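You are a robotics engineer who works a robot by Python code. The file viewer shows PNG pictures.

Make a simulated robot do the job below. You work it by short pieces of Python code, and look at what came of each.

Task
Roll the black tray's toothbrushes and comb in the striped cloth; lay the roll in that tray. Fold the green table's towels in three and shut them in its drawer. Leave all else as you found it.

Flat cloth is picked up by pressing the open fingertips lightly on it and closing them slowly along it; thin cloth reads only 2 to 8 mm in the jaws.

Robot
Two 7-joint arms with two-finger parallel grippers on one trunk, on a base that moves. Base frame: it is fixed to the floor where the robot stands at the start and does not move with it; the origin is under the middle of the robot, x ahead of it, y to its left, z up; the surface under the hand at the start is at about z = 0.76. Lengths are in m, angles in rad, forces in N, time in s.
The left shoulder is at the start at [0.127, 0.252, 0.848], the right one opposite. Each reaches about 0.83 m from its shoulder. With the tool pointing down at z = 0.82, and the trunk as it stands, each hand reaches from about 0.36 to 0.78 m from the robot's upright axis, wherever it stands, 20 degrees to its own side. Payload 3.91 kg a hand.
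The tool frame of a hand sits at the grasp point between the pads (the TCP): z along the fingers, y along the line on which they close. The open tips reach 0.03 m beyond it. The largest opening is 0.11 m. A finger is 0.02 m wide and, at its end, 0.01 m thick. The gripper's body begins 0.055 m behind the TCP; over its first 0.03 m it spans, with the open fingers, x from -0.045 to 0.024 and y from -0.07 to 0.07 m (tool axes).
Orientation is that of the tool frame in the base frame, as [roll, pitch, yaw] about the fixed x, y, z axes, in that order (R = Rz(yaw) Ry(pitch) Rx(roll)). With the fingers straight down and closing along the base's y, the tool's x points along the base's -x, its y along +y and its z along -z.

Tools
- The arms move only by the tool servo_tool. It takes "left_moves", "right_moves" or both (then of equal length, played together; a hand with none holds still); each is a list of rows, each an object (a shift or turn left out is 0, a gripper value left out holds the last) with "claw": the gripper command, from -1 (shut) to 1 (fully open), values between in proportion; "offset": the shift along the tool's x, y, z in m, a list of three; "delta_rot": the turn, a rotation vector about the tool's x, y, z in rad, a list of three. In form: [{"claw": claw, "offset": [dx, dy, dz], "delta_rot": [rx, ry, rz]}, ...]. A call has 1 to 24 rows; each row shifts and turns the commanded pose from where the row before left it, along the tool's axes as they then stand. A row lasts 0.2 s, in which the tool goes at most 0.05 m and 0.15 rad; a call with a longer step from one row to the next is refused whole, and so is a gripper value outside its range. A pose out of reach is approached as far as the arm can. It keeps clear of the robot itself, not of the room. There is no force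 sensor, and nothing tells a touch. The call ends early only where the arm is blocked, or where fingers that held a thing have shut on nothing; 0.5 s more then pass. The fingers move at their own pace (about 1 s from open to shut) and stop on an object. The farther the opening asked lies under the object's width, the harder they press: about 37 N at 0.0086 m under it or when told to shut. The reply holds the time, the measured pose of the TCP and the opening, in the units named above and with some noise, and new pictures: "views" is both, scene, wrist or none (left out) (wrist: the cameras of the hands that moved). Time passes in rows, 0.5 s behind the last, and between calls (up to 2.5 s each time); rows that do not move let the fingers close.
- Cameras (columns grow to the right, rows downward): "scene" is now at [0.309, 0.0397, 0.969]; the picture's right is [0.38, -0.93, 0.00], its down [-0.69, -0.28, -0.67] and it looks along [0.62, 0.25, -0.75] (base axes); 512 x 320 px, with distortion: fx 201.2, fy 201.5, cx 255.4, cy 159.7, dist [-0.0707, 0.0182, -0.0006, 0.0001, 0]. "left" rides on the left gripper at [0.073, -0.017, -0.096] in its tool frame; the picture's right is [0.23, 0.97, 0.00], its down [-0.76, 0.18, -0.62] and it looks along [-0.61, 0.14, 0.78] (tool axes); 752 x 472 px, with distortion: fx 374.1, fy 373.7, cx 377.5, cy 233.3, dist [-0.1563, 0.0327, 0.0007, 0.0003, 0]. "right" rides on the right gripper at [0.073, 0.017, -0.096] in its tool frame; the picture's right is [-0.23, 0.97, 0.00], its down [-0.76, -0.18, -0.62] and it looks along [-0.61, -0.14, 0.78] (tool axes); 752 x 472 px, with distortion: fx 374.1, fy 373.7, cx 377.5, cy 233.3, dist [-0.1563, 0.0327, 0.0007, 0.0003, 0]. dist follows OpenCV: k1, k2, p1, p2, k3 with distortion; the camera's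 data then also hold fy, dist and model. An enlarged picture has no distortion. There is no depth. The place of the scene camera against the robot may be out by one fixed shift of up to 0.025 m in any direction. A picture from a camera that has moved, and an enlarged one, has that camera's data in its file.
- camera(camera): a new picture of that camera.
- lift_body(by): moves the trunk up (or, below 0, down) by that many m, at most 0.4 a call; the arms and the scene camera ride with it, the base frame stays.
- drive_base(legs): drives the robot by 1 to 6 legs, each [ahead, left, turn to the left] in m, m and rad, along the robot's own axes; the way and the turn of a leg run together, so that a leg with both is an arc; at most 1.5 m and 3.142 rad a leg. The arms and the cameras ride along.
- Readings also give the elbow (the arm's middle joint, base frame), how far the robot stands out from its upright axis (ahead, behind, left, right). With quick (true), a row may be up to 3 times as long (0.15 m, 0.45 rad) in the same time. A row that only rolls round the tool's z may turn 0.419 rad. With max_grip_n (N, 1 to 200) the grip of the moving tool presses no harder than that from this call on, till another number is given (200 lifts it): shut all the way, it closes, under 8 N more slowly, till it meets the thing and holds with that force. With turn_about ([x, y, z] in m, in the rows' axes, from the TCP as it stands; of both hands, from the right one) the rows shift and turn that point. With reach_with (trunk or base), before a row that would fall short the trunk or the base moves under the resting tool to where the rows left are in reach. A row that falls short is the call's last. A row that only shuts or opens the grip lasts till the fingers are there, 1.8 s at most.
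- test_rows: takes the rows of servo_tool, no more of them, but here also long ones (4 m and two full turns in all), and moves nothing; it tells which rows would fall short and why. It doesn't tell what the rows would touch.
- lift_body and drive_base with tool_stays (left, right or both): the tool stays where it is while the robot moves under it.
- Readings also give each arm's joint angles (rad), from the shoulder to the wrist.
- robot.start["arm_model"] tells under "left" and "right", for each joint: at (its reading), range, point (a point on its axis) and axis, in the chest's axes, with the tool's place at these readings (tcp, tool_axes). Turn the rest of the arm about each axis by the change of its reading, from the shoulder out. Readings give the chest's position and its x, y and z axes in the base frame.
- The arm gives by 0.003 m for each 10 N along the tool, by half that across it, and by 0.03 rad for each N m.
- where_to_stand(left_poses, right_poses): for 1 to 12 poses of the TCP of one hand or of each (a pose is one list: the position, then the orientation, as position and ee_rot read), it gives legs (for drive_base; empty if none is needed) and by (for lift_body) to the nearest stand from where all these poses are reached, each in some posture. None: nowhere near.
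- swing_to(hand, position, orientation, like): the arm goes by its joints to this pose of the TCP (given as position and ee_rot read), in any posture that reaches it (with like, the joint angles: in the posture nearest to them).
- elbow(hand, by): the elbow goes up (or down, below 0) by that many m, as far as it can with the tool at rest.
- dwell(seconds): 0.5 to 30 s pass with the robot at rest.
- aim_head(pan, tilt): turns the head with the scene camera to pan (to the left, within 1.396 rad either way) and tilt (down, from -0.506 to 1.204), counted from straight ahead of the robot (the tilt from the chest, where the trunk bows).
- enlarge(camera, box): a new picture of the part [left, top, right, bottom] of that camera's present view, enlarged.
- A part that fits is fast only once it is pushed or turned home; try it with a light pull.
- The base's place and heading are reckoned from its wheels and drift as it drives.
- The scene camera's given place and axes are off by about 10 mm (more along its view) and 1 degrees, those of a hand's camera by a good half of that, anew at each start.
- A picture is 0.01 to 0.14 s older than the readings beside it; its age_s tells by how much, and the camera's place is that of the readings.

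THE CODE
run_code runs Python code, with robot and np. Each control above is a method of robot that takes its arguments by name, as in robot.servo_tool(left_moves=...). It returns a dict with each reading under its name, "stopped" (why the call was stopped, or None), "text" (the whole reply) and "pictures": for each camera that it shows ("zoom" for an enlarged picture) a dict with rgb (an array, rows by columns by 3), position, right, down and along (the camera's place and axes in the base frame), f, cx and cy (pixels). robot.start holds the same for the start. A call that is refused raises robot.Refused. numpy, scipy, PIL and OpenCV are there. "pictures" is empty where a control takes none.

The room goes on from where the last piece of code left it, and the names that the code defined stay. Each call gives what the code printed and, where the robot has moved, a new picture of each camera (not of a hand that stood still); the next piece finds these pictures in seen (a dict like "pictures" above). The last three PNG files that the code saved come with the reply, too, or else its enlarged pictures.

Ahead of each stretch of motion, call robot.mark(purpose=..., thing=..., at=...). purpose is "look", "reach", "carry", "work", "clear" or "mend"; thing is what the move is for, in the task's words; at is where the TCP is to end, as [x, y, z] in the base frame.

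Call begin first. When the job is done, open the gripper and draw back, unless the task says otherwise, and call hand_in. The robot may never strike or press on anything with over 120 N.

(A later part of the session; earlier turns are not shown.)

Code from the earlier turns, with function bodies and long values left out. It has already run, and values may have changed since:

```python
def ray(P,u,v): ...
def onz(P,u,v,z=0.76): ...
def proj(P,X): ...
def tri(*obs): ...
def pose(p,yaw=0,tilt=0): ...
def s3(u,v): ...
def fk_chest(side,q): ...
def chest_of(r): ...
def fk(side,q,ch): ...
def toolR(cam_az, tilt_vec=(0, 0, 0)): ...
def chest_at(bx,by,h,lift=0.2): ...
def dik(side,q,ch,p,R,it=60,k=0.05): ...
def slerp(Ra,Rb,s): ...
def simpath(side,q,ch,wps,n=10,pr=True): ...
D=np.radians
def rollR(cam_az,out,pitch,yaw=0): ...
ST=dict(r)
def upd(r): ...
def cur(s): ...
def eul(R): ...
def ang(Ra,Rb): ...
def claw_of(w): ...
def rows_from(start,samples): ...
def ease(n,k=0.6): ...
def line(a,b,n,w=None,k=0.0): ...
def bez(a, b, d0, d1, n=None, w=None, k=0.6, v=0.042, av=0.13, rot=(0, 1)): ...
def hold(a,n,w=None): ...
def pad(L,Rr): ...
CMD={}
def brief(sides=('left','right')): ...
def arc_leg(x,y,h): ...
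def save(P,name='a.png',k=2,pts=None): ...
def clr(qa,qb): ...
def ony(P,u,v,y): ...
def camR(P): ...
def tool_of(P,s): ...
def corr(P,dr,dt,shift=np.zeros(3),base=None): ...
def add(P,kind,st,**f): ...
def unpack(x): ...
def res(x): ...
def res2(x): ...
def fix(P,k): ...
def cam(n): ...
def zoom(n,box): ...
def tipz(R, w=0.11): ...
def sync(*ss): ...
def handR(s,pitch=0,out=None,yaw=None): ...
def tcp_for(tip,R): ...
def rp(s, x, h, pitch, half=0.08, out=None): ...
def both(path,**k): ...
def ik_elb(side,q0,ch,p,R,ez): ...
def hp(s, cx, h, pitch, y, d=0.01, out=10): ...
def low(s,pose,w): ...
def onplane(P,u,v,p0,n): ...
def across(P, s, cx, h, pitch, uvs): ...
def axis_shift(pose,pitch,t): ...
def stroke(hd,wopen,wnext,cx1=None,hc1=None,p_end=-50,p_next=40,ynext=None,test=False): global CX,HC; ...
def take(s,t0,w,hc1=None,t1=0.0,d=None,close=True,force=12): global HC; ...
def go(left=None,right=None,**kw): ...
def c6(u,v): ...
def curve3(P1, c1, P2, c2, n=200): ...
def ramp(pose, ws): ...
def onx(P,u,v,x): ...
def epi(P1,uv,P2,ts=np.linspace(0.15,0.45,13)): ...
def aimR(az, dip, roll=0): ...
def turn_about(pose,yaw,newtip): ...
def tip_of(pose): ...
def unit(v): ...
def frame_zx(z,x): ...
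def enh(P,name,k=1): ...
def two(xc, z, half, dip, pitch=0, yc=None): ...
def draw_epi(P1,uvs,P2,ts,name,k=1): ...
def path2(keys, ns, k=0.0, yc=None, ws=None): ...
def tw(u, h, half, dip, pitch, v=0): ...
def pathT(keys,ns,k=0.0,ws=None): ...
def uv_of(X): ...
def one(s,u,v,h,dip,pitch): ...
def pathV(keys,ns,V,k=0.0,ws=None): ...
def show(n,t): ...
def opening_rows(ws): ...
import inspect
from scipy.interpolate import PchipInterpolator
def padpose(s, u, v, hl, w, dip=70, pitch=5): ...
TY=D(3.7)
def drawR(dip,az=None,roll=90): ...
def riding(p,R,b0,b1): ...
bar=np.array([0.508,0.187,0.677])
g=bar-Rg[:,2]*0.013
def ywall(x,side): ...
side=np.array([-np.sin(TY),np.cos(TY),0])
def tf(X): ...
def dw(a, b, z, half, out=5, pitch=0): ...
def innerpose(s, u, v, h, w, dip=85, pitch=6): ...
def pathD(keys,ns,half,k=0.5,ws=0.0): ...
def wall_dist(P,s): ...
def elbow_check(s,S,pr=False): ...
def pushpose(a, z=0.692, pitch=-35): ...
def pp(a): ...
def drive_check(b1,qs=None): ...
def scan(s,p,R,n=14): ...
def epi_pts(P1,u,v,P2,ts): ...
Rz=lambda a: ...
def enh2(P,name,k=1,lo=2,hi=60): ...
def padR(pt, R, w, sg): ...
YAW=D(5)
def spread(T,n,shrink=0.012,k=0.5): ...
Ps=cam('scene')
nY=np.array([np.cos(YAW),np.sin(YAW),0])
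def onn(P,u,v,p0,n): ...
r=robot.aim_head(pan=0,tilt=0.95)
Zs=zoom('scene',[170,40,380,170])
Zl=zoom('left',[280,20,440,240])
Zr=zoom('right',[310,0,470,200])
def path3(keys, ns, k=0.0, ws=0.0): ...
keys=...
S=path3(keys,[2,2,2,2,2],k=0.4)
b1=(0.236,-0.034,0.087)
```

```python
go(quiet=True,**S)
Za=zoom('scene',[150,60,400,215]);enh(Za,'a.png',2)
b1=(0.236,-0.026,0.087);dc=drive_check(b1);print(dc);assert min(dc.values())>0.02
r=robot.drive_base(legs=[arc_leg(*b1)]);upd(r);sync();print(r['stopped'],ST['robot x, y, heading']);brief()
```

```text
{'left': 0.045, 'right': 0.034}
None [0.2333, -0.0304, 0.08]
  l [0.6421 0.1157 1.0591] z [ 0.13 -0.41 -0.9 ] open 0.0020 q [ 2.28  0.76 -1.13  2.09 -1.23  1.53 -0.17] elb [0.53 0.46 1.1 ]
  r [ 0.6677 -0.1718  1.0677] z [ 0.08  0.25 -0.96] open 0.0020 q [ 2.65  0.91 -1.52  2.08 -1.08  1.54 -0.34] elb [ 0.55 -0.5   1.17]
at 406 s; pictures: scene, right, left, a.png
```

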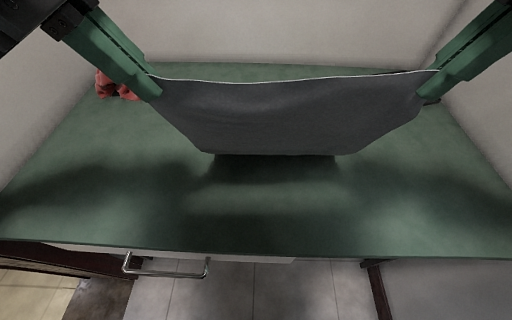

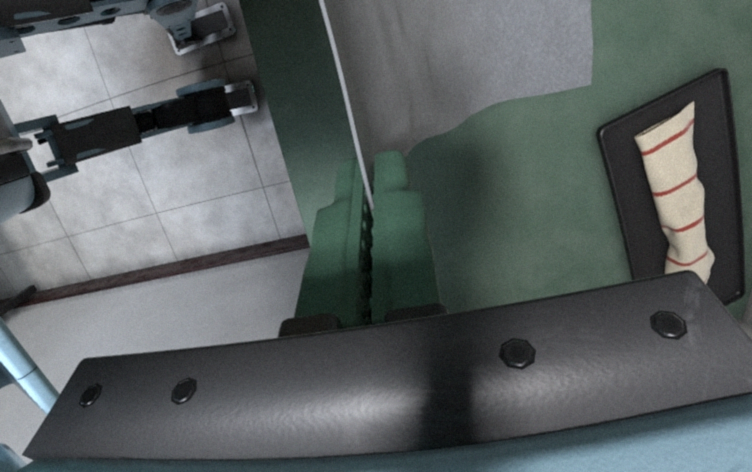

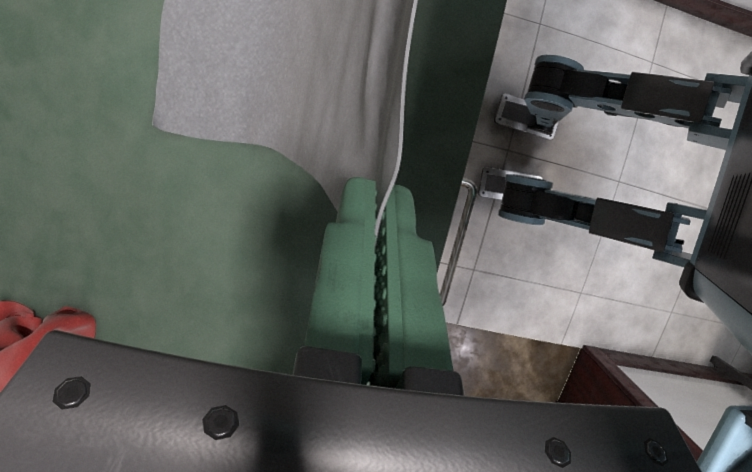

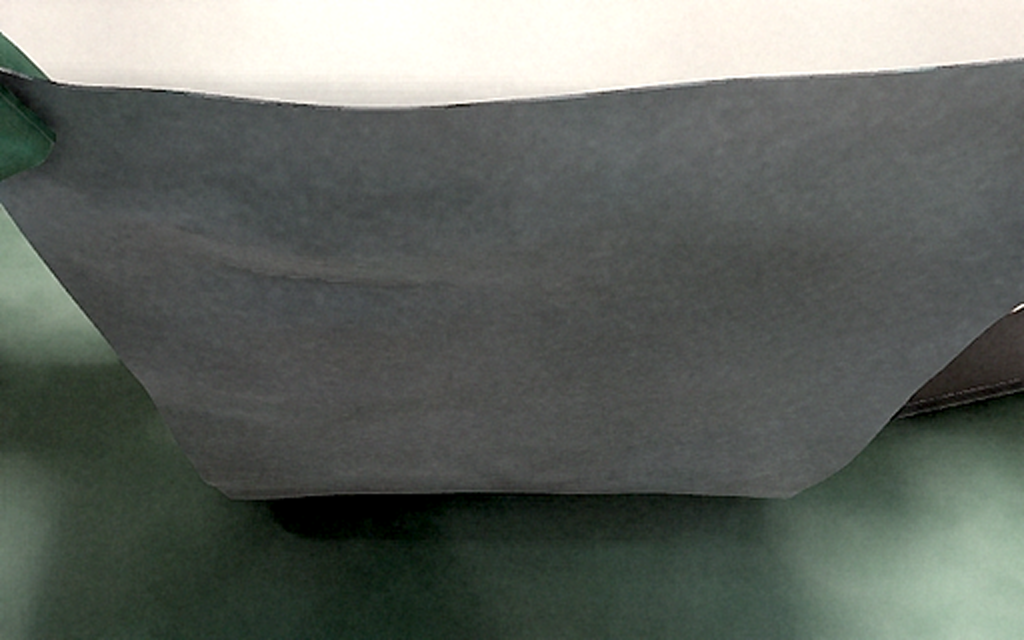

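```python
Pl=cam('left');Pr=cam('right')
cl=onz(Pl,153,125,0.758);cr=onz(Pr,592,84,0.7655);print(cl,cr,np.linalg.norm((cl-cr)[:2]))
print([np.round(onz(Pl,u,v,0.758),3) for u,v in[(162,5),(200,137),(250,143)]],[np.round(onz(Pr,u,v,0.7655),3) for u,v in[(591,5),(540,95),(500,103)]])
print(np.degrees(np.arctan2(-(cl-cr)[0],(cl-cr)[1])),(cl+cr)/2,tip_of(cur('left')),tip_of(cur('right')))
```

```text
[0.9077 0.1259 0.758 ] [ 0.9243 -0.1669  0.7655] 0.2932658117915177
[array([ 0.928, -0.007,  0.758]), array([0.848, 0.125, 0.758]), array([0.789, 0.117, 0.758])] [array([ 0.923, -0.083,  0.766]), array([ 0.861, -0.173,  0.766]), array([ 0.814, -0.177,  0.766])]
3.2489768722309145 [ 0.916  -0.0205  0.7617] [0.6459 0.1034 1.032 ] [ 0.6702 -0.1643  1.0388]
at 407 s; pictures: none, as the robot has not moved
```

```python
tl,tr=tip_of(CMD['left']),tip_of(CMD['right']);m=(tl+tr)/2;print(m)
YAW=D(4.3)
keys=[(m[0],1.035,0.134,65,76,-6,m[1]),(0.605,0.997,0.135,63,75,-4,-0.036),(0.568,0.955,0.136,62,74,2,-0.041),(0.548,0.905,0.136,62,74,6,-0.043)]
S=path3(keys,[3,3,3],k=0.5)
robot.mark(purpose='work',thing='grey towel',at=[float(x) for x in S['left'][-1][0]])
if go(test=True,**S): go(**S)
```

```text
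[ 0.6581 -0.0304  1.0354]
left wall clearance 0.009 end q [ 2.01  0.92 -1.25  2.49 -1.35  1.28  0.01] elbow [0.49 0.49 1.03]
TOO NEAR THE WALL
at 407 s; pictures: none, as the robot has not moved
```

```python
for dl,dr,pt,xe in[(72,76,8,0.55),(76,78,10,0.555),(80,80,10,0.555)]:
    keys=[(m[0],1.035,0.134,65,76,-6,m[1]),(0.607,0.997,0.135,dl-3,dr,0,-0.036),(0.572,0.955,0.136,dl,dr,pt-3,-0.040),(xe,0.905,0.136,dl,dr,pt,-0.042)]
    S=path3(keys,[3,3,3],k=0.5);print(dl,dr,[(round(elbow_check(s,S[s])[0],3),np.round(elbow_check(s,S[s])[1],2)) for s in S])
```

```text
72 76 [(np.float64(0.04), array([ 2.11,  0.79, -1.32,  2.41, -1.3 ,  1.42,  0.08])), (np.float64(0.004), array([ 2.42,  1.06, -1.59,  2.46, -1.14,  1.38, -0.15]))]
76 78 [(np.float64(0.048), array([ 2.14,  0.73, -1.35,  2.35, -1.26,  1.48,  0.08])), (np.float64(0.012), array([ 2.42,  1.02, -1.6 ,  2.41, -1.12,  1.42, -0.16]))]
80 80 [(np.float64(0.052), array([ 2.18,  0.68, -1.38,  2.33, -1.25,  1.52,  0.1 ])), (np.float64(0.018), array([ 2.43,  0.99, -1.61,  2.41, -1.12,  1.44, -0.14]))]
at 407 s; pictures: none, as the robot has not moved
```

```python
YAW=D(3.0)
keys=[(m[0],1.035,0.134,65,76,-6,m[1]),(0.607,0.997,0.135,71,83,0,-0.031),(0.573,0.955,0.136,74,87,7,-0.032),(0.556,0.905,0.136,74,87,10,-0.033)]
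S=path3(keys,[3,3,3],k=0.5)
if go(test=True,**S): go(**S)
```

```text
left wall clearance 0.041 end q [ 2.11  0.78 -1.32  2.35 -1.25  1.47  0.  ] elbow [0.53 0.46 1.05]
right wall clearance 0.036 end q [ 2.47  0.86 -1.64  2.39 -1.12  1.49 -0.03] elbow [ 0.58 -0.49  1.13]
every row is in reach
t 409.4
  l [0.5524 0.1108 0.9295] z [-0.15 -0.29 -0.95] open 0.0020 q [ 2.09  0.78 -1.31  2.35 -1.26  1.47  0.01] elb [0.53 0.46 1.05]
  r [ 0.5675 -0.1698  0.9382] z [-0.17  0.05 -0.98] open 0.0020 q [ 2.5   0.86 -1.67  2.39 -1.12  1.47 -0.04] elb [ 0.58 -0.49  1.13]
   lag l [-0.0011 -0.0005  0.    ] 0.006
   lag r [-0.0009  0.0003  0.0002] 0.003
at 409 s; pictures: scene, right, left
```

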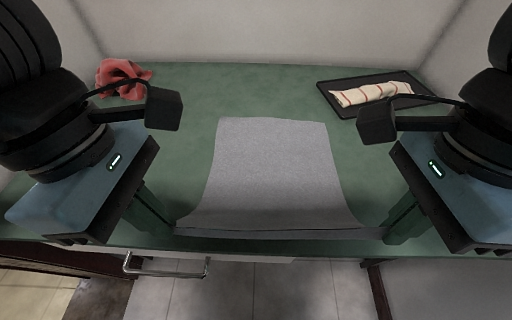

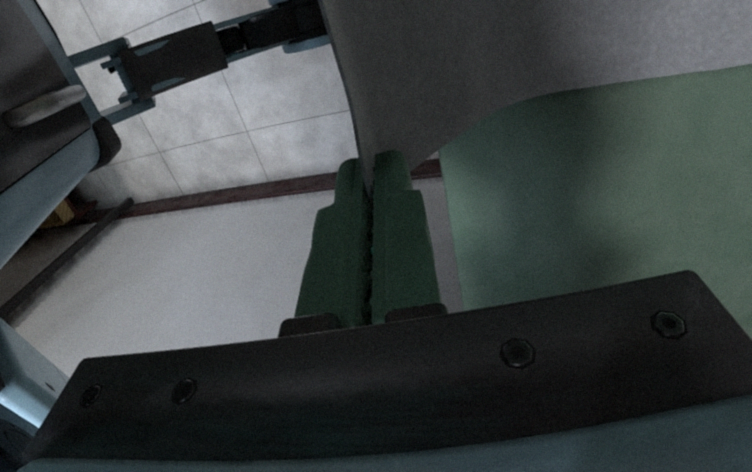

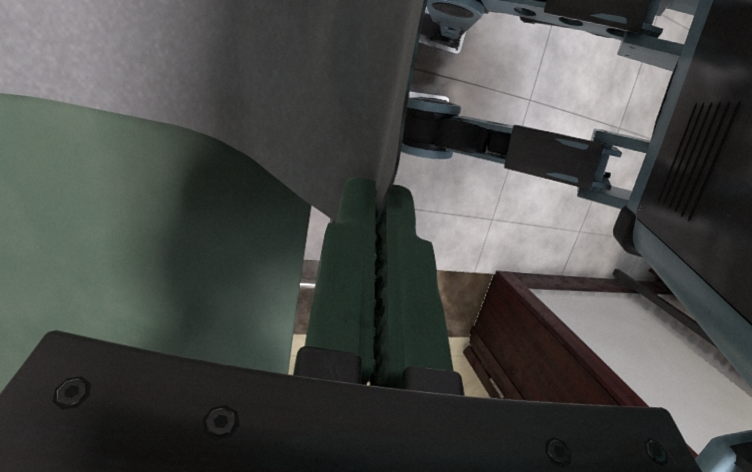

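```python
Z=zoom('scene',[190,100,360,210]);save(Z,'a.png',2)
Ps=cam('scene');Pl=cam('left');Pr=cam('right')
print([np.round(onz(Ps,u,v,0.762),3) for u,v in[(218,117.5),(270,117.5),(324,123),(211,170),(338,180)]])
print([np.round(onz(Pl,u,v,0.758),3) for u,v in[(5,94),(100,110),(170,124)]],[np.round(onz(Pr,u,v,0.7655),3) for u,v in[(748,65),(650,79),(580,89)]])
```

```text
[array([0.905, 0.133, 0.762]), array([ 0.919, -0.015,  0.762]), array([ 0.914, -0.168,  0.762]), array([0.729, 0.113, 0.762]), array([ 0.73 , -0.18 ,  0.762])]
[array([0.766, 0.116, 0.758]), array([0.704, 0.115, 0.758]), array([0.657, 0.116, 0.758])] [array([ 0.781, -0.177,  0.766]), array([ 0.719, -0.183,  0.766]), array([ 0.672, -0.187,  0.766])]
at 410 s; pictures: a.png
```

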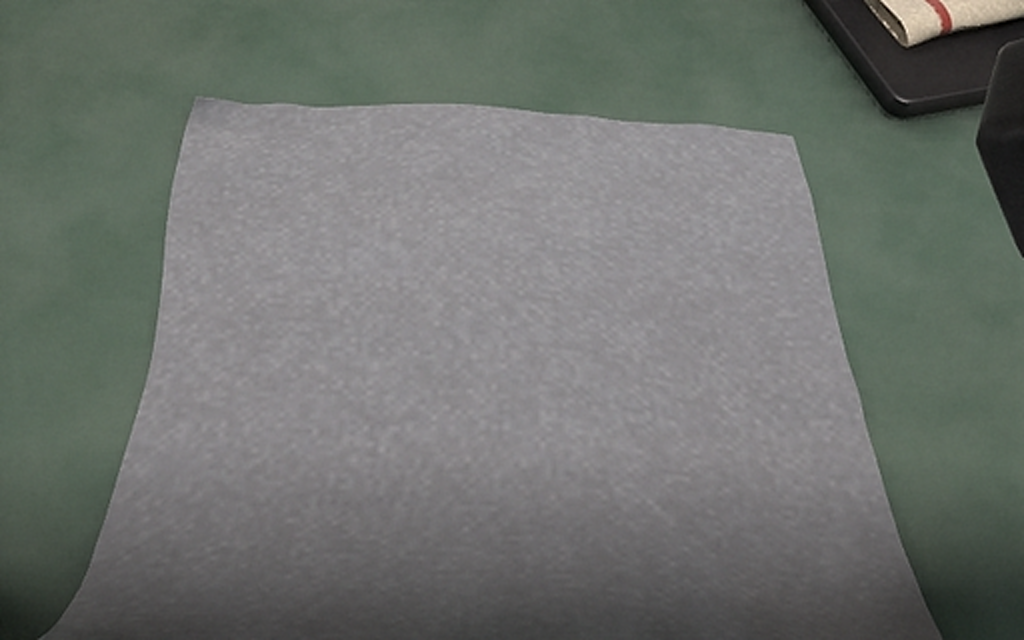

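```python
FE=np.array([0.914,-0.023]);YAW=D(2.7)
def path4(keys,ns,k=0.0,ws=0.0):
    # keys: u, h, half, dip left, dip right, pitch, v
    t=np.r_[0,np.cumsum(ns)];f=PchipInterpolator(t,np.array(keys,float));o={'left':[],'right':[]}
    for u in ease(int(t[-1]),k)*t[-1]:
        uu,h,hf,dl,dr,pt,v=f(u)
        o['left'].append(tw(uu,h,hf,dl,pt,v)['left']+(ws,));o['right'].append(tw(uu,h,hf,dr,pt,v)['right']+(ws,))
    return o
m=(tip_of(CMD['left'])+tip_of(CMD['right']))/2;u0,v0=uv_of(m);print(u0,v0)
keys=[(u0,0.144,0.136,74,87,10,v0),(0.305,0.122,0.136,70,84,18,0.002),(0.245,0.088,0.137,66,80,28,-0.001),(0.198,0.048,0.137,63,78,36,-0.002),(0.177,0.016,0.137,62,77,38,-0.002)]
S=path4(keys,[3,3,3,3],k=0.5)
robot.mark(purpose='work',thing='grey towel',at=[float(x) for x in S['left'][-1][0]])
if go(test=True,**S): go(**S)
```

```text
0.358 0.007
left wall clearance 0.042 end q [ 1.84  0.44 -1.42  1.16 -1.04  1.64 -0.74] elbow [0.58 0.37 0.96]
right wall clearance 0.046 end q [ 2.07  0.56 -1.77  1.23 -0.95  1.68 -0.82] elbow [ 0.64 -0.4   1.02]
every row is in reach
t 412.4
  l [0.746  0.1183 0.7932] z [-0.52 -0.5  -0.7 ] open 0.0020 q [ 1.8   0.43 -1.36  1.16 -1.09  1.66 -0.73] elb [0.58 0.37 0.96]
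  r [ 0.7616 -0.1754  0.8031] z [-0.61  0.2  -0.77] open 0.0020 q [ 2.06  0.56 -1.77  1.23 -0.95  1.68 -0.82] elb [ 0.64 -0.4   1.02]
   lag l [-0.0005 -0.     -0.0008] 0.008
   lag r [-0.0004  0.0007 -0.0004] 0.001
at 412 s; pictures: scene, right, left
```

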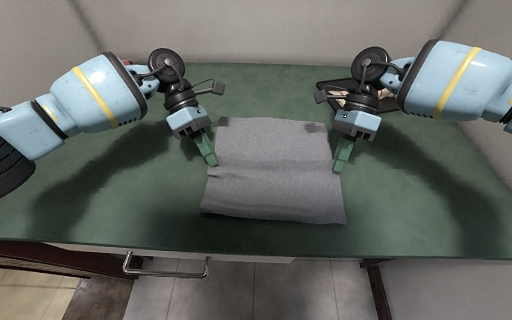

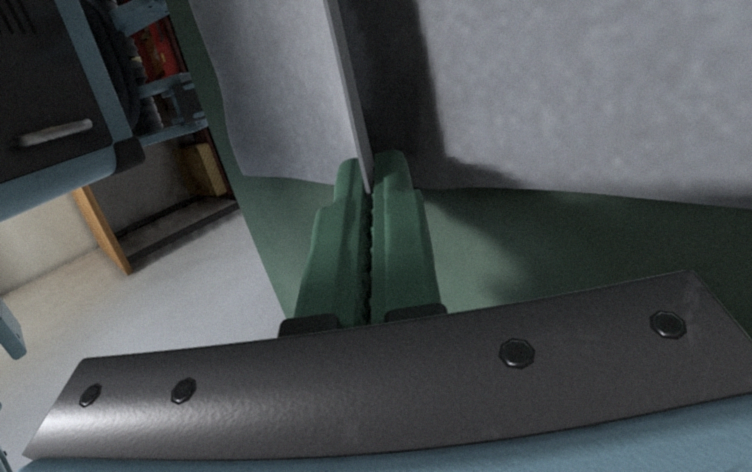

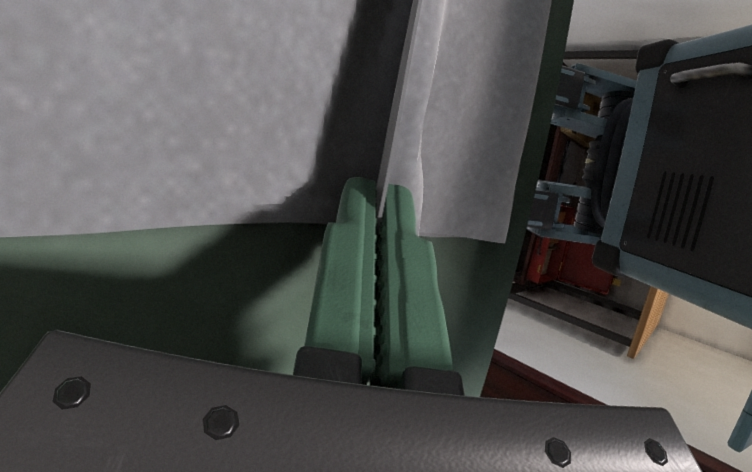

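```python
Ps=cam('scene');Z=zoom('scene',[185,105,365,235]);save(Z,'a.png',2)
print('fold',[uv_of(onz(Ps,u,v,0.768)) for u,v in[(200,212),(270,220),(346,224)]],'far',[uv_of(onz(Ps,u,v,0.762)) for u,v in[(218,117.5),(270,117.5),(324,123)]])
```

```text
fold [(0.283, 0.149), (0.292, 0.008), (0.295, -0.143)] far [(0.001, 0.156), (-0.007, 0.008), (0.006, -0.145)]
at 412 s; pictures: a.png
```

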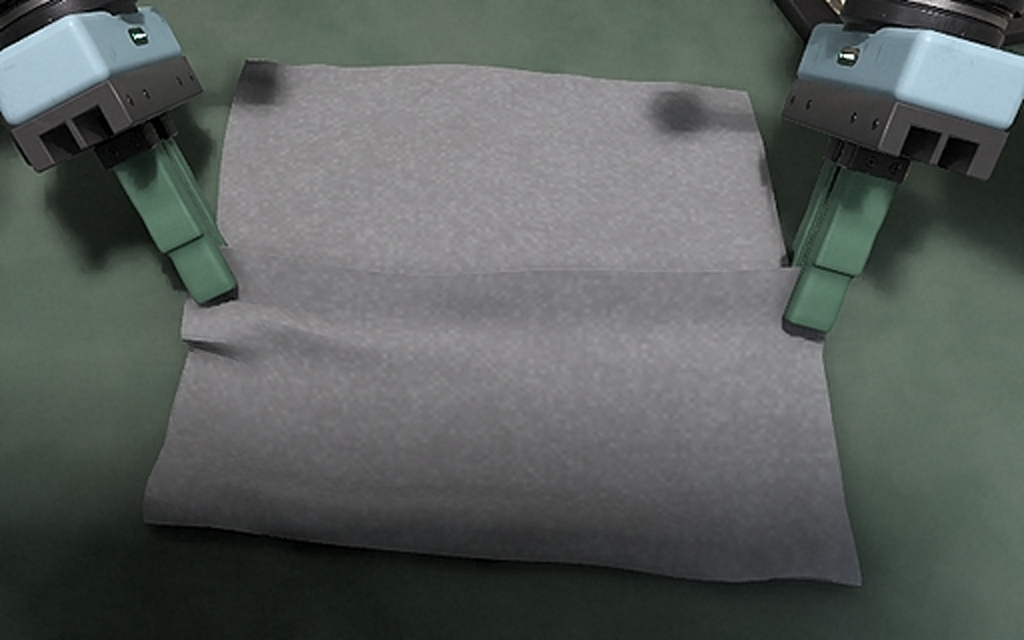

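```python
VV={'left':0.122,'right':-0.116};S={}
for s in VV:
    p,R=CMD[s];z=R[:,2]
    a=[(p,R,0.02),(p-z*0.012,R,0.022),(p-z*0.032,R,0.026)]
    hv=one(s,0.03,VV[s],0.04,85,0)
    S[s]=a+bez(a[-1],hv,-z*0.03,np.array([-0.03,0,0.015]),n=8,w=0.04,k=0.3)
robot.mark(purpose='reach',thing='grey towel',at=[float(x) for x in S['left'][-1][0]])
if go(test=True,**S): go(**S)
Z=zoom('scene',[185,105,365,235]);save(Z,'a.png',2)
```

```text
left wall clearance 0.142 end q [ 2.08  0.18 -1.58  0.94 -1.55  1.46 -0.85] elbow [0.62 0.29 1.03]
right wall clearance 0.131 end q [ 2.22  0.42 -1.81  1.16 -1.36  1.35 -0.83] elbow [ 0.66 -0.36  1.07]
every row is in reach
t 415.3
  l [0.878  0.0998 0.8274] z [ 0.   -0.09 -1.  ] open 0.0398 q [ 2.08  0.18 -1.56  0.94 -1.55  1.48 -0.85] elb [0.62 0.28 1.03]
  r [ 0.889  -0.1431  0.8342] z [-0.01  0.08 -1.  ] open 0.0403 q [ 2.22  0.42 -1.82  1.16 -1.35  1.35 -0.83] elb [ 0.66 -0.36  1.07]
   lag l [-0.0002 -0.0003  0.0004] 0.004
   lag r [-0.0006 -0.0002 -0.0002] 0.003
at 415 s; pictures: scene, right, left, a.png
```

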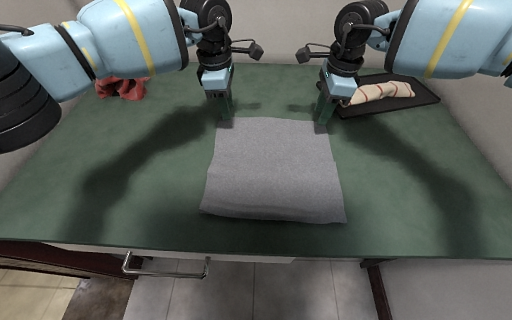

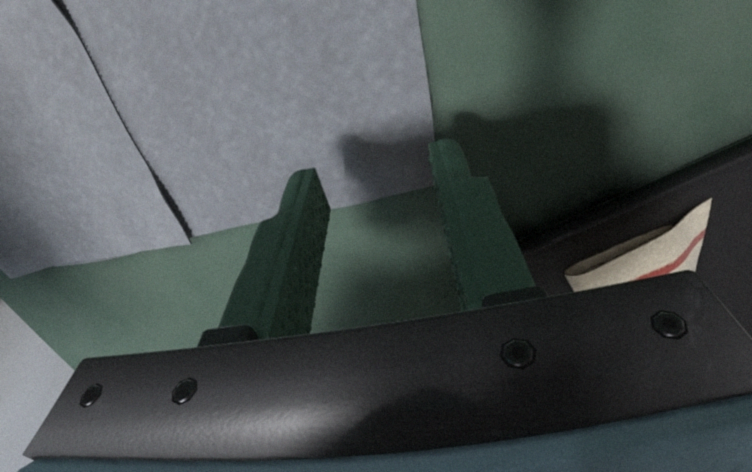

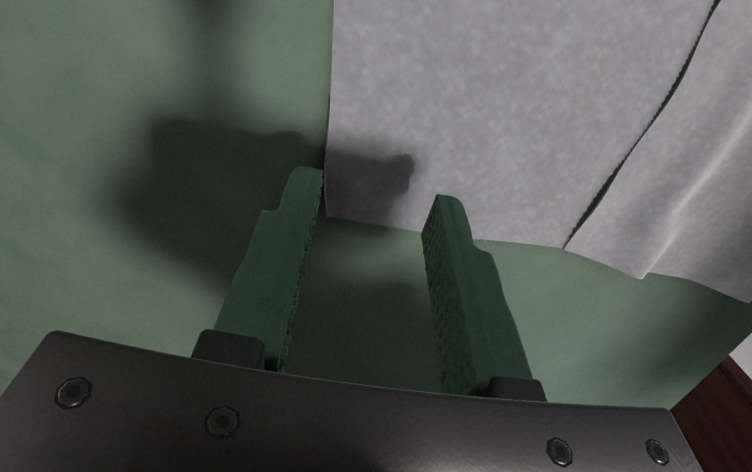

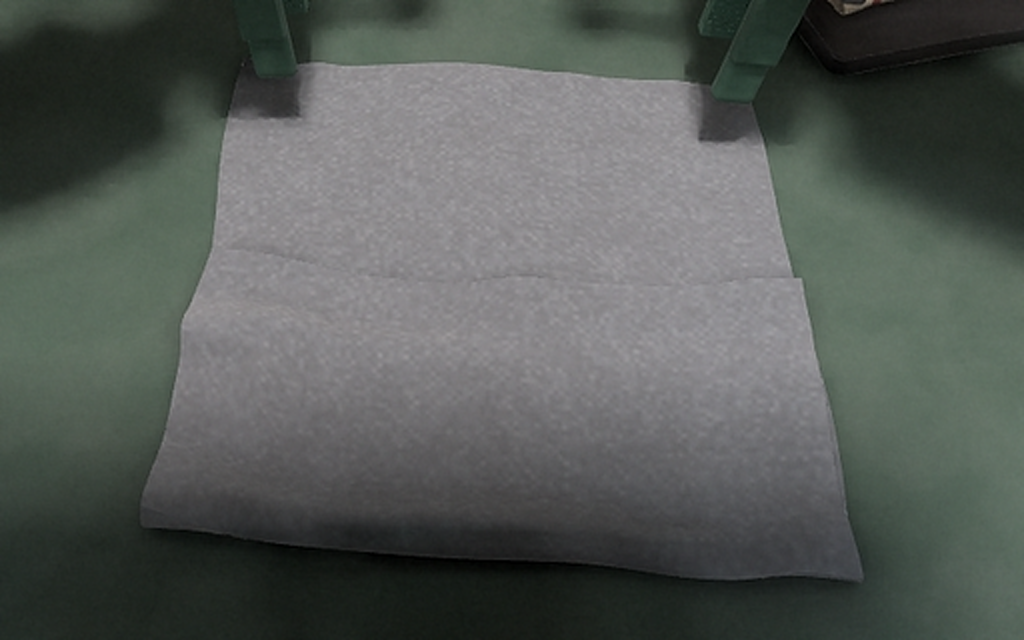

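```python
Pl=cam('left');Pr=cam('right')
print('l far',[uv_of(onz(Pl,u,v,0.7575)) for u,v in[(333,5),(330,80),(326,150),(326,216)]],'flap',[uv_of(onz(Pl,u,v,0.760)) for u,v in[(718,3),(660,112),(610,180),(564,248)]])
print('r far',[uv_of(onz(Pr,u,v,0.765)) for u,v in[(417,3),(428,80),(435,135)]],'side',uv_of(onz(Pr,380,199,0.765)),'flap',[uv_of(onz(Pr,u,v,0.7675)) for u,v in[(55,3),(110,100),(150,180),(190,243)]])
print('scene flap',[uv_of(onz(Z,u/2,v/2,0.765)) for u,v in[(213,250),(380,278),(520,276),(660,285),(802,279)]])
```

```text
l far [(0.0, 0.061), (0.004, 0.09), (0.008, 0.121), (0.013, 0.156)] flap [(0.155, 0.014), (0.155, 0.064), (0.148, 0.102), (0.144, 0.146)]
r far [(0.003, -0.063), (0.004, -0.094), (0.006, -0.12)] side (0.038, -0.147) flap [(0.153, -0.017), (0.151, -0.063), (0.153, -0.107), (0.151, -0.149)]
scene flap [(0.14, 0.144), (0.153, 0.059), (0.148, -0.01), (0.15, -0.079), (0.143, -0.15)]
at 415 s; pictures: none, as the robot has not moved
```

```python
UI={'left':0.051,'right':0.049};VV={'left':0.124,'right':-0.117};HH={'left':-0.0005,'right':0.0005}
S={s:bez(CMD[s],innerpose(s,UI[s],VV[s],HH[s],0.04,85,0),np.array([0,0,-0.01]),np.array([0,0,0.015]),n=4,w=0.04,k=0.7) for s in UI}
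go(**S)
```

```text
t 416.5
  l [0.8766 0.1016 0.7872] z [ 0.   -0.09 -1.  ] open 0.0398 q [ 2.02  0.17 -1.58  0.92 -1.58  1.41 -0.87] elb [0.62 0.28 1.01]
  r [ 0.8901 -0.1441  0.7962] z [-0.01  0.08 -1.  ] open 0.0403 q [ 2.16  0.41 -1.83  1.13 -1.38  1.29 -0.84] elb [ 0.66 -0.35  1.05]
   lag l [-0.0005 -0.0004  0.0007] 0.002
   lag r [-0.0006 -0.0003  0.0013] 0.003
at 417 s; pictures: scene, right, left
```

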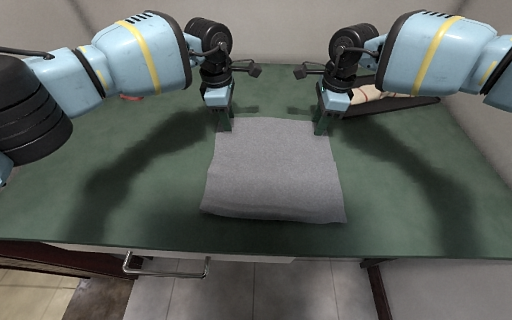

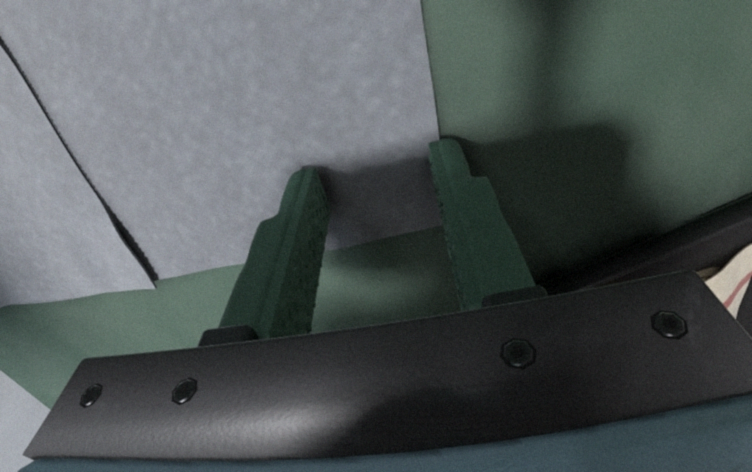

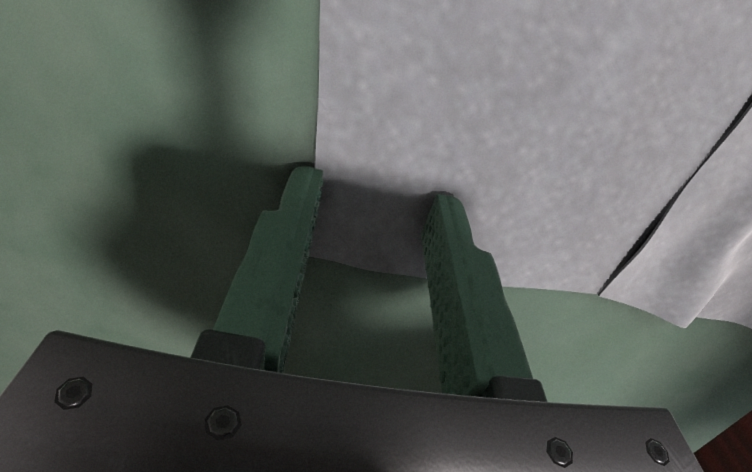

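```python
HH={'left':-0.0017,'right':0.0}
S={s:[innerpose(s,UI[s],VV[s],HH[s],max(w,0.002),85,0)+(w,) for w in(0.034,0.027,0.02,0.013,0.006,0.0)] for s in UI}
go(**S)
print(ST['left_opening'],ST['right_opening'])
```

```text
t 418.2
  l [0.8586 0.1006 0.7871] z [ 0.01 -0.09 -1.  ] open 0.0020 q [ 2.02  0.24 -1.59  1.08 -1.6   1.4  -0.78] elb [0.61 0.31 1.01]
  r [ 0.8721 -0.1442  0.7958] z [ 0.    0.09 -1.  ] open 0.0022 q [ 2.17  0.46 -1.84  1.25 -1.41  1.27 -0.77] elb [ 0.66 -0.37  1.05]
   lag l [ 0.0005 -0.0005  0.0018] 0.011
   lag r [0.0004 0.0005 0.0014] 0.006
0.002 0.0022
at 418 s; pictures: scene, right, left
```

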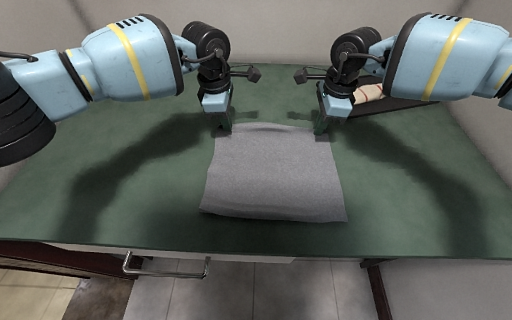

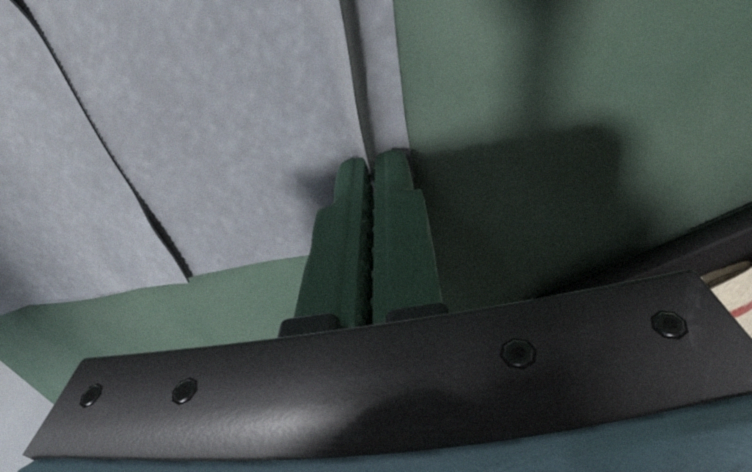

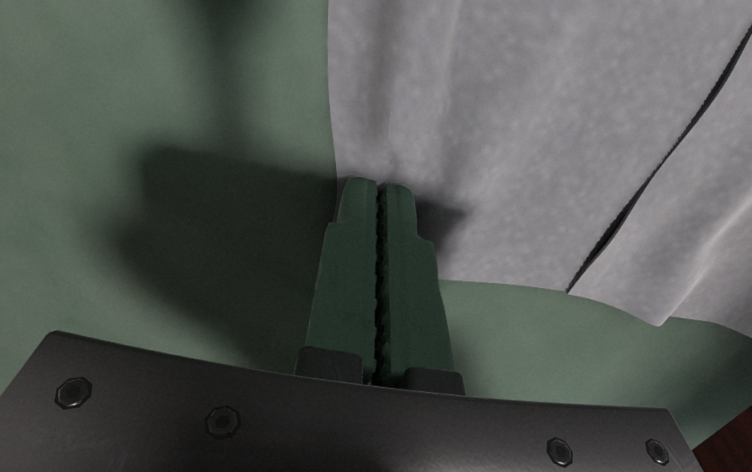

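```python
Zl=zoom('left',[300,100,470,260]);enh(Zl,'a.png',1)
Zr=zoom('right',[290,70,460,230]);enh(Zr,'b.png',1)
Z=zoom('scene',[195,100,355,170]);enh(Z,'c.png',2)
```

```text
at 418 s; pictures: a.png, b.png, c.png
```

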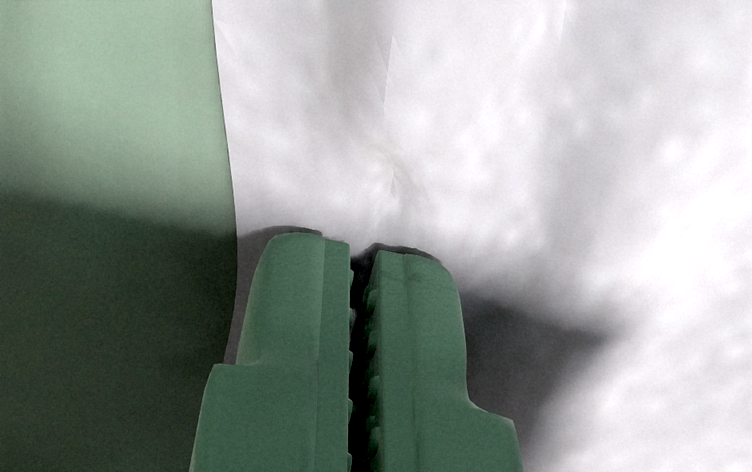

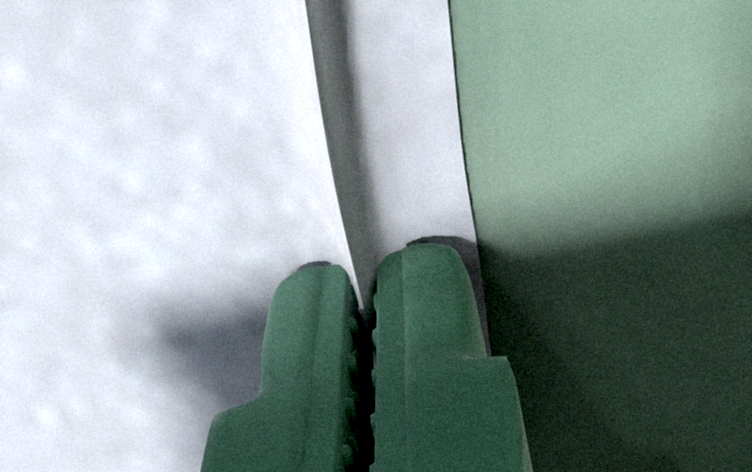

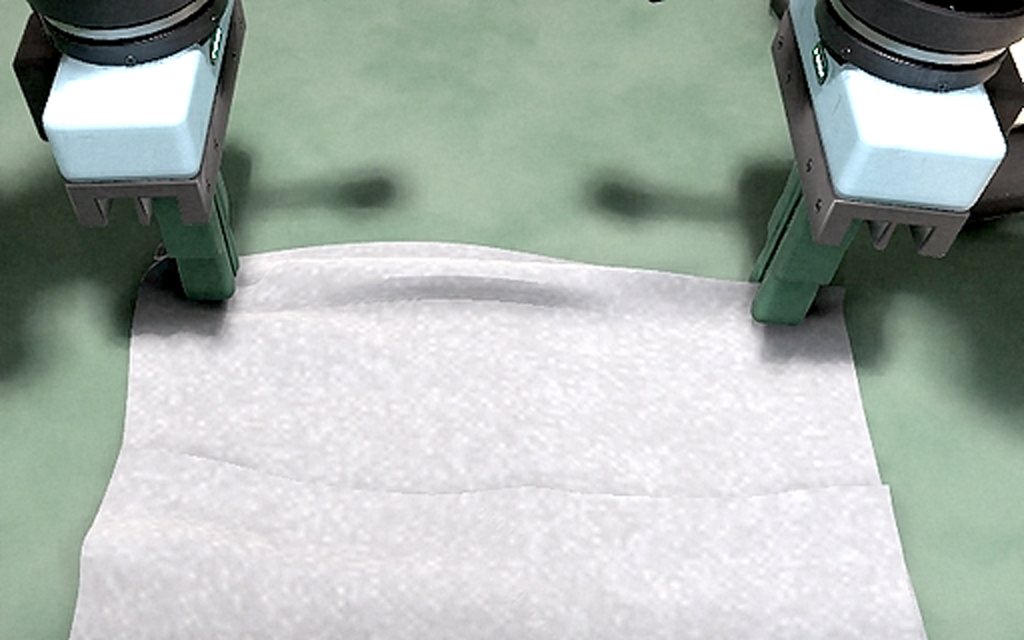

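```python
keys=[(0.050,0.0,0,85,0),(0.058,0.03,0,85,-4),(0.09,0.066,0,84,-12),(0.145,0.082,0,83,-22),(0.195,0.066,0,82,-30),(0.226,0.038,0,82,-35),(0.237,0.018,0,82,-35)]
V2={'left':0.123,'right':-0.118}
S=pathV(keys,[2,2,3,3,2,2],V2,k=0.4,ws=0.0)
robot.mark(purpose='work',thing='grey towel',at=[float(x) for x in S['left'][-1][0]])
if go(test=True,**S): go(**S)
Z=zoom('scene',[185,130,365,240]);save(Z,'a.png',2)
```

```text
left wall clearance 0.086 end q [ 2.    0.6  -1.81  2.37 -2.52  1.44  0.24] elbow [0.56 0.42 1.  ]
right wall clearance 0.046 end q [ 2.14  0.85 -1.97  2.49 -2.54  1.34  0.27] elbow [ 0.59 -0.48  1.04]
every row is in reach
t 421.4
  l [0.6536 0.0917 0.7995] z [ 0.58 -0.12 -0.81] open 0.0020 q [ 1.99  0.61 -1.8   2.38 -2.52  1.44  0.23] elb [0.56 0.42 1.  ]
  r [ 0.665  -0.1562  0.8064] z [ 0.56  0.16 -0.81] open 0.0022 q [ 2.22  0.82 -2.06  2.51 -2.53  1.31  0.33] elb [ 0.6  -0.48  1.06]
   lag l [-0.0007 -0.0004  0.0001] 0.005
   lag r [-0.001   0.0008 -0.0004] 0.006
at 421 s; pictures: scene, right, left, a.png
```

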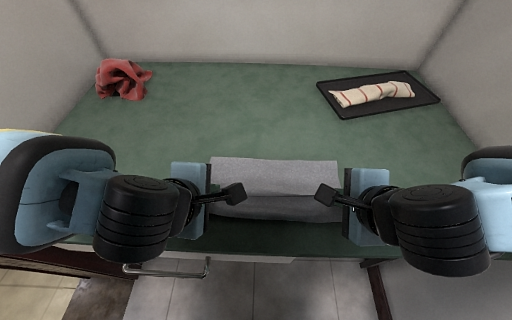

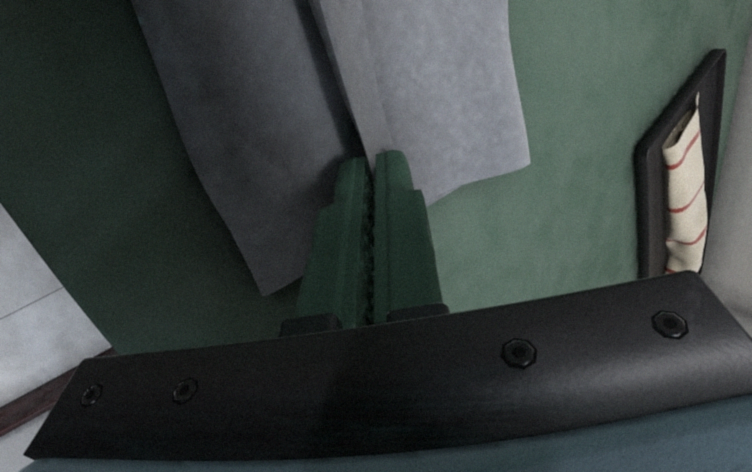

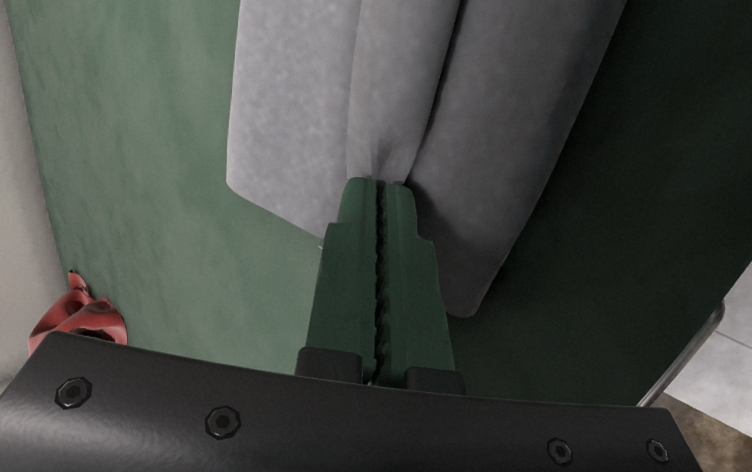

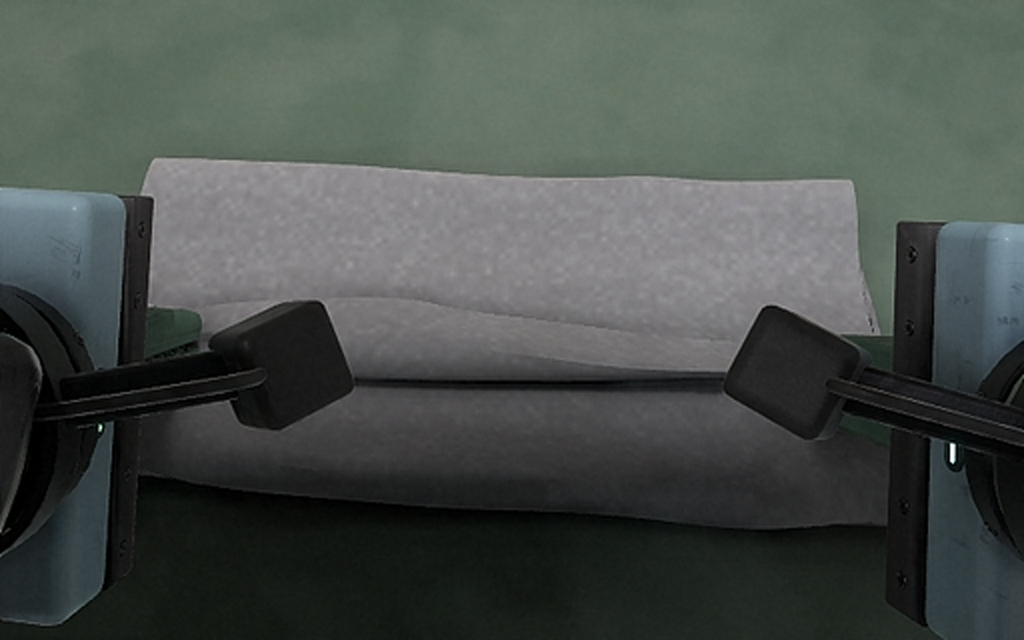

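```python
Pl=cam('left');Pr=cam('right')
print('far fold',[uv_of(onz(Z,u/2,v/2,0.778)) for u,v in[(155,158),(500,176),(852,181)]],[uv_of(onz(Pl,u,v,0.772)) for u,v in[(240,3),(230,110),(227,182)]],[uv_of(onz(Pr,u,v,0.779)) for u,v in[(508,3),(516,85),(530,160)]])
print('near fold',[uv_of(onz(Z,u/2,v/2,0.768)) for u,v in[(145,476),(500,510),(880,526)]])
```

```text
far fold [(0.152, 0.145), (0.154, -0.0), (0.149, -0.147)] [(0.148, 0.065), (0.147, 0.113), (0.148, 0.151)] [(0.154, -0.069), (0.154, -0.106), (0.147, -0.147)]
near fold [(0.286, 0.128), (0.292, 0.0), (0.291, -0.133)]
at 421 s; pictures: none, as the robot has not moved
```

```python
b1=(-0.06,0.05,0.065);b0=ST['robot x, y, heading']
Rg=handR('left',D(-30),0,TY)
Lt=riding([0.455,0.185,0.84],Rg,b1,b0);Rt=(np.array([0.72,-0.17,0.875]),handR('right',0,D(5)))
S={}
for s,T_ in(('left',Lt),('right',Rt)):
    a=[one(s,0.239,V2[s],0.017,82,-34)+(0.024,),one(s,0.247,V2[s],0.022,82,-28)+(0.03,),one(s,0.252,V2[s],0.036,83,-22)+(0.034,)]
    S[s]=a+bez(a[-1],T_,np.array([0,0,0.03]),np.array([-0.02,0,0.0]),n=6,w=0.036,k=0.3)
robot.mark(purpose='clear',thing='grey towel',at=[float(x) for x in Lt[0]])
if go(test=True,**S): go(**S)
Z=zoom('scene',[185,130,365,240]);save(Z,'a.png',2)
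```

```text
left wall clearance 0.087 end q [ 2.14  0.55 -1.72  2.05 -2.17  1.42  0.01] elbow [0.58 0.4  1.05]
right wall clearance 0.050 end q [ 2.39  0.79 -1.84  2.   -1.42  1.34 -0.36] elbow [ 0.6  -0.47  1.11]
every row is in reach
t 424.3
  l [0.7469 0.1124 0.8405] z [ 0.5   0.04 -0.86] open 0.0343 q [ 2.13  0.55 -1.7   2.05 -2.18  1.44  0.  ] elb [0.58 0.4  1.04]
  r [ 0.7191 -0.1699  0.8746] z [-0.01  0.08 -1.  ] open 0.0372 q [ 2.42  0.78 -1.88  2.   -1.4   1.32 -0.36] elb [ 0.6  -0.47  1.11]
   lag l [0.0009 0.0001 0.0005] 0.003
   lag r [-0.0009  0.0001 -0.0004] 0.006
at 424 s; pictures: scene, right, left, a.png
```

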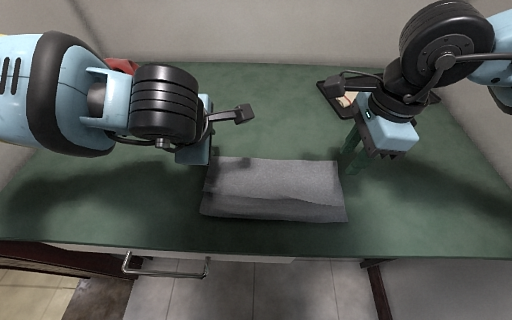

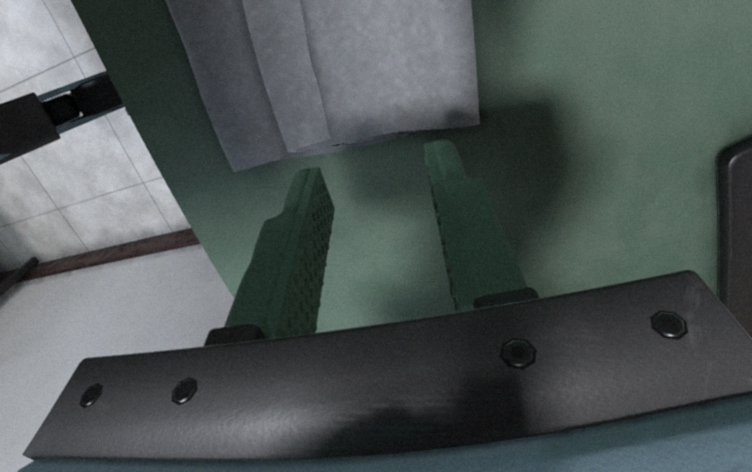

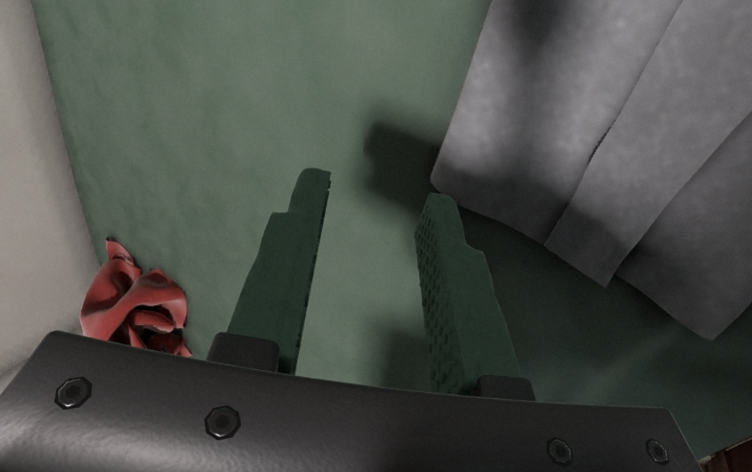

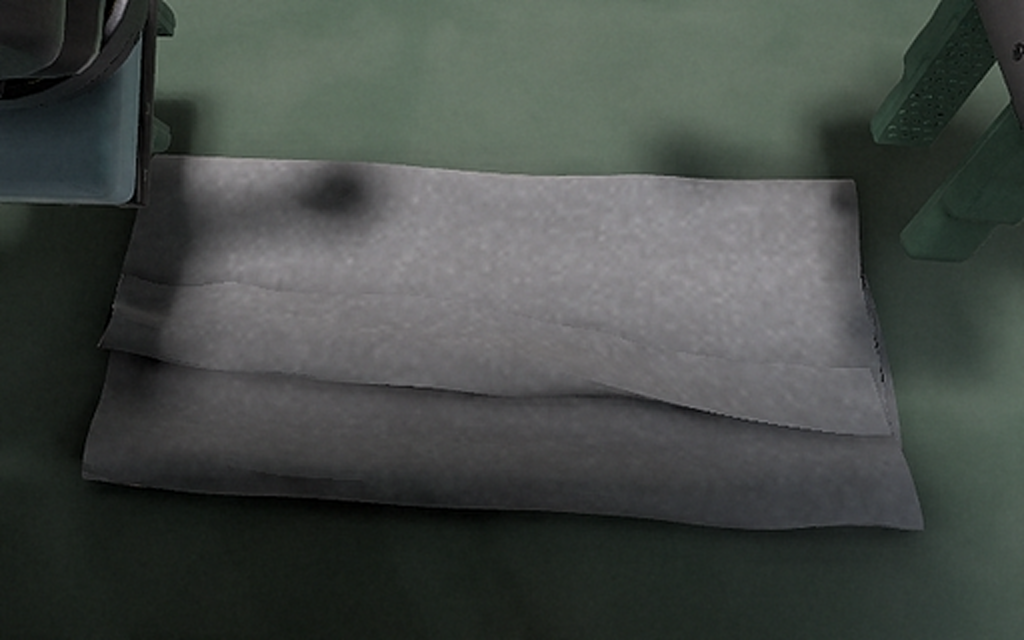

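```python
dc=drive_check(b1);print(dc);assert min(dc.values())>0.025
robot.mark(purpose='reach',thing='drawer',at=[float(x) for x in g])
r=robot.drive_base(legs=[arc_leg(*b1)]);upd(r);sync();print(r['stopped'],ST['robot x, y, heading']);brief()
Pl=cam('left');save(Pl,'a.png',1,pts=[bar+side*d for d in(-0.06,-0.03,0,0.03,0.06,0.088)])
```

```text
{'left': 0.066, 'right': 0.066}
None [-0.0607, 0.047, 0.067]
  l [0.4553 0.1815 0.8401] z [ 0.5   0.03 -0.86] open 0.0343 q [ 2.12  0.55 -1.7   2.05 -2.18  1.44  0.  ] elb [0.29 0.47 1.04]
  r [ 0.4229 -0.1001  0.8749] z [-0.    0.08 -1.  ] open 0.0372 q [ 2.42  0.78 -1.88  2.   -1.4   1.32 -0.36] elb [ 0.3  -0.39  1.11]
at 427 s; pictures: scene, right, left, a.png
```

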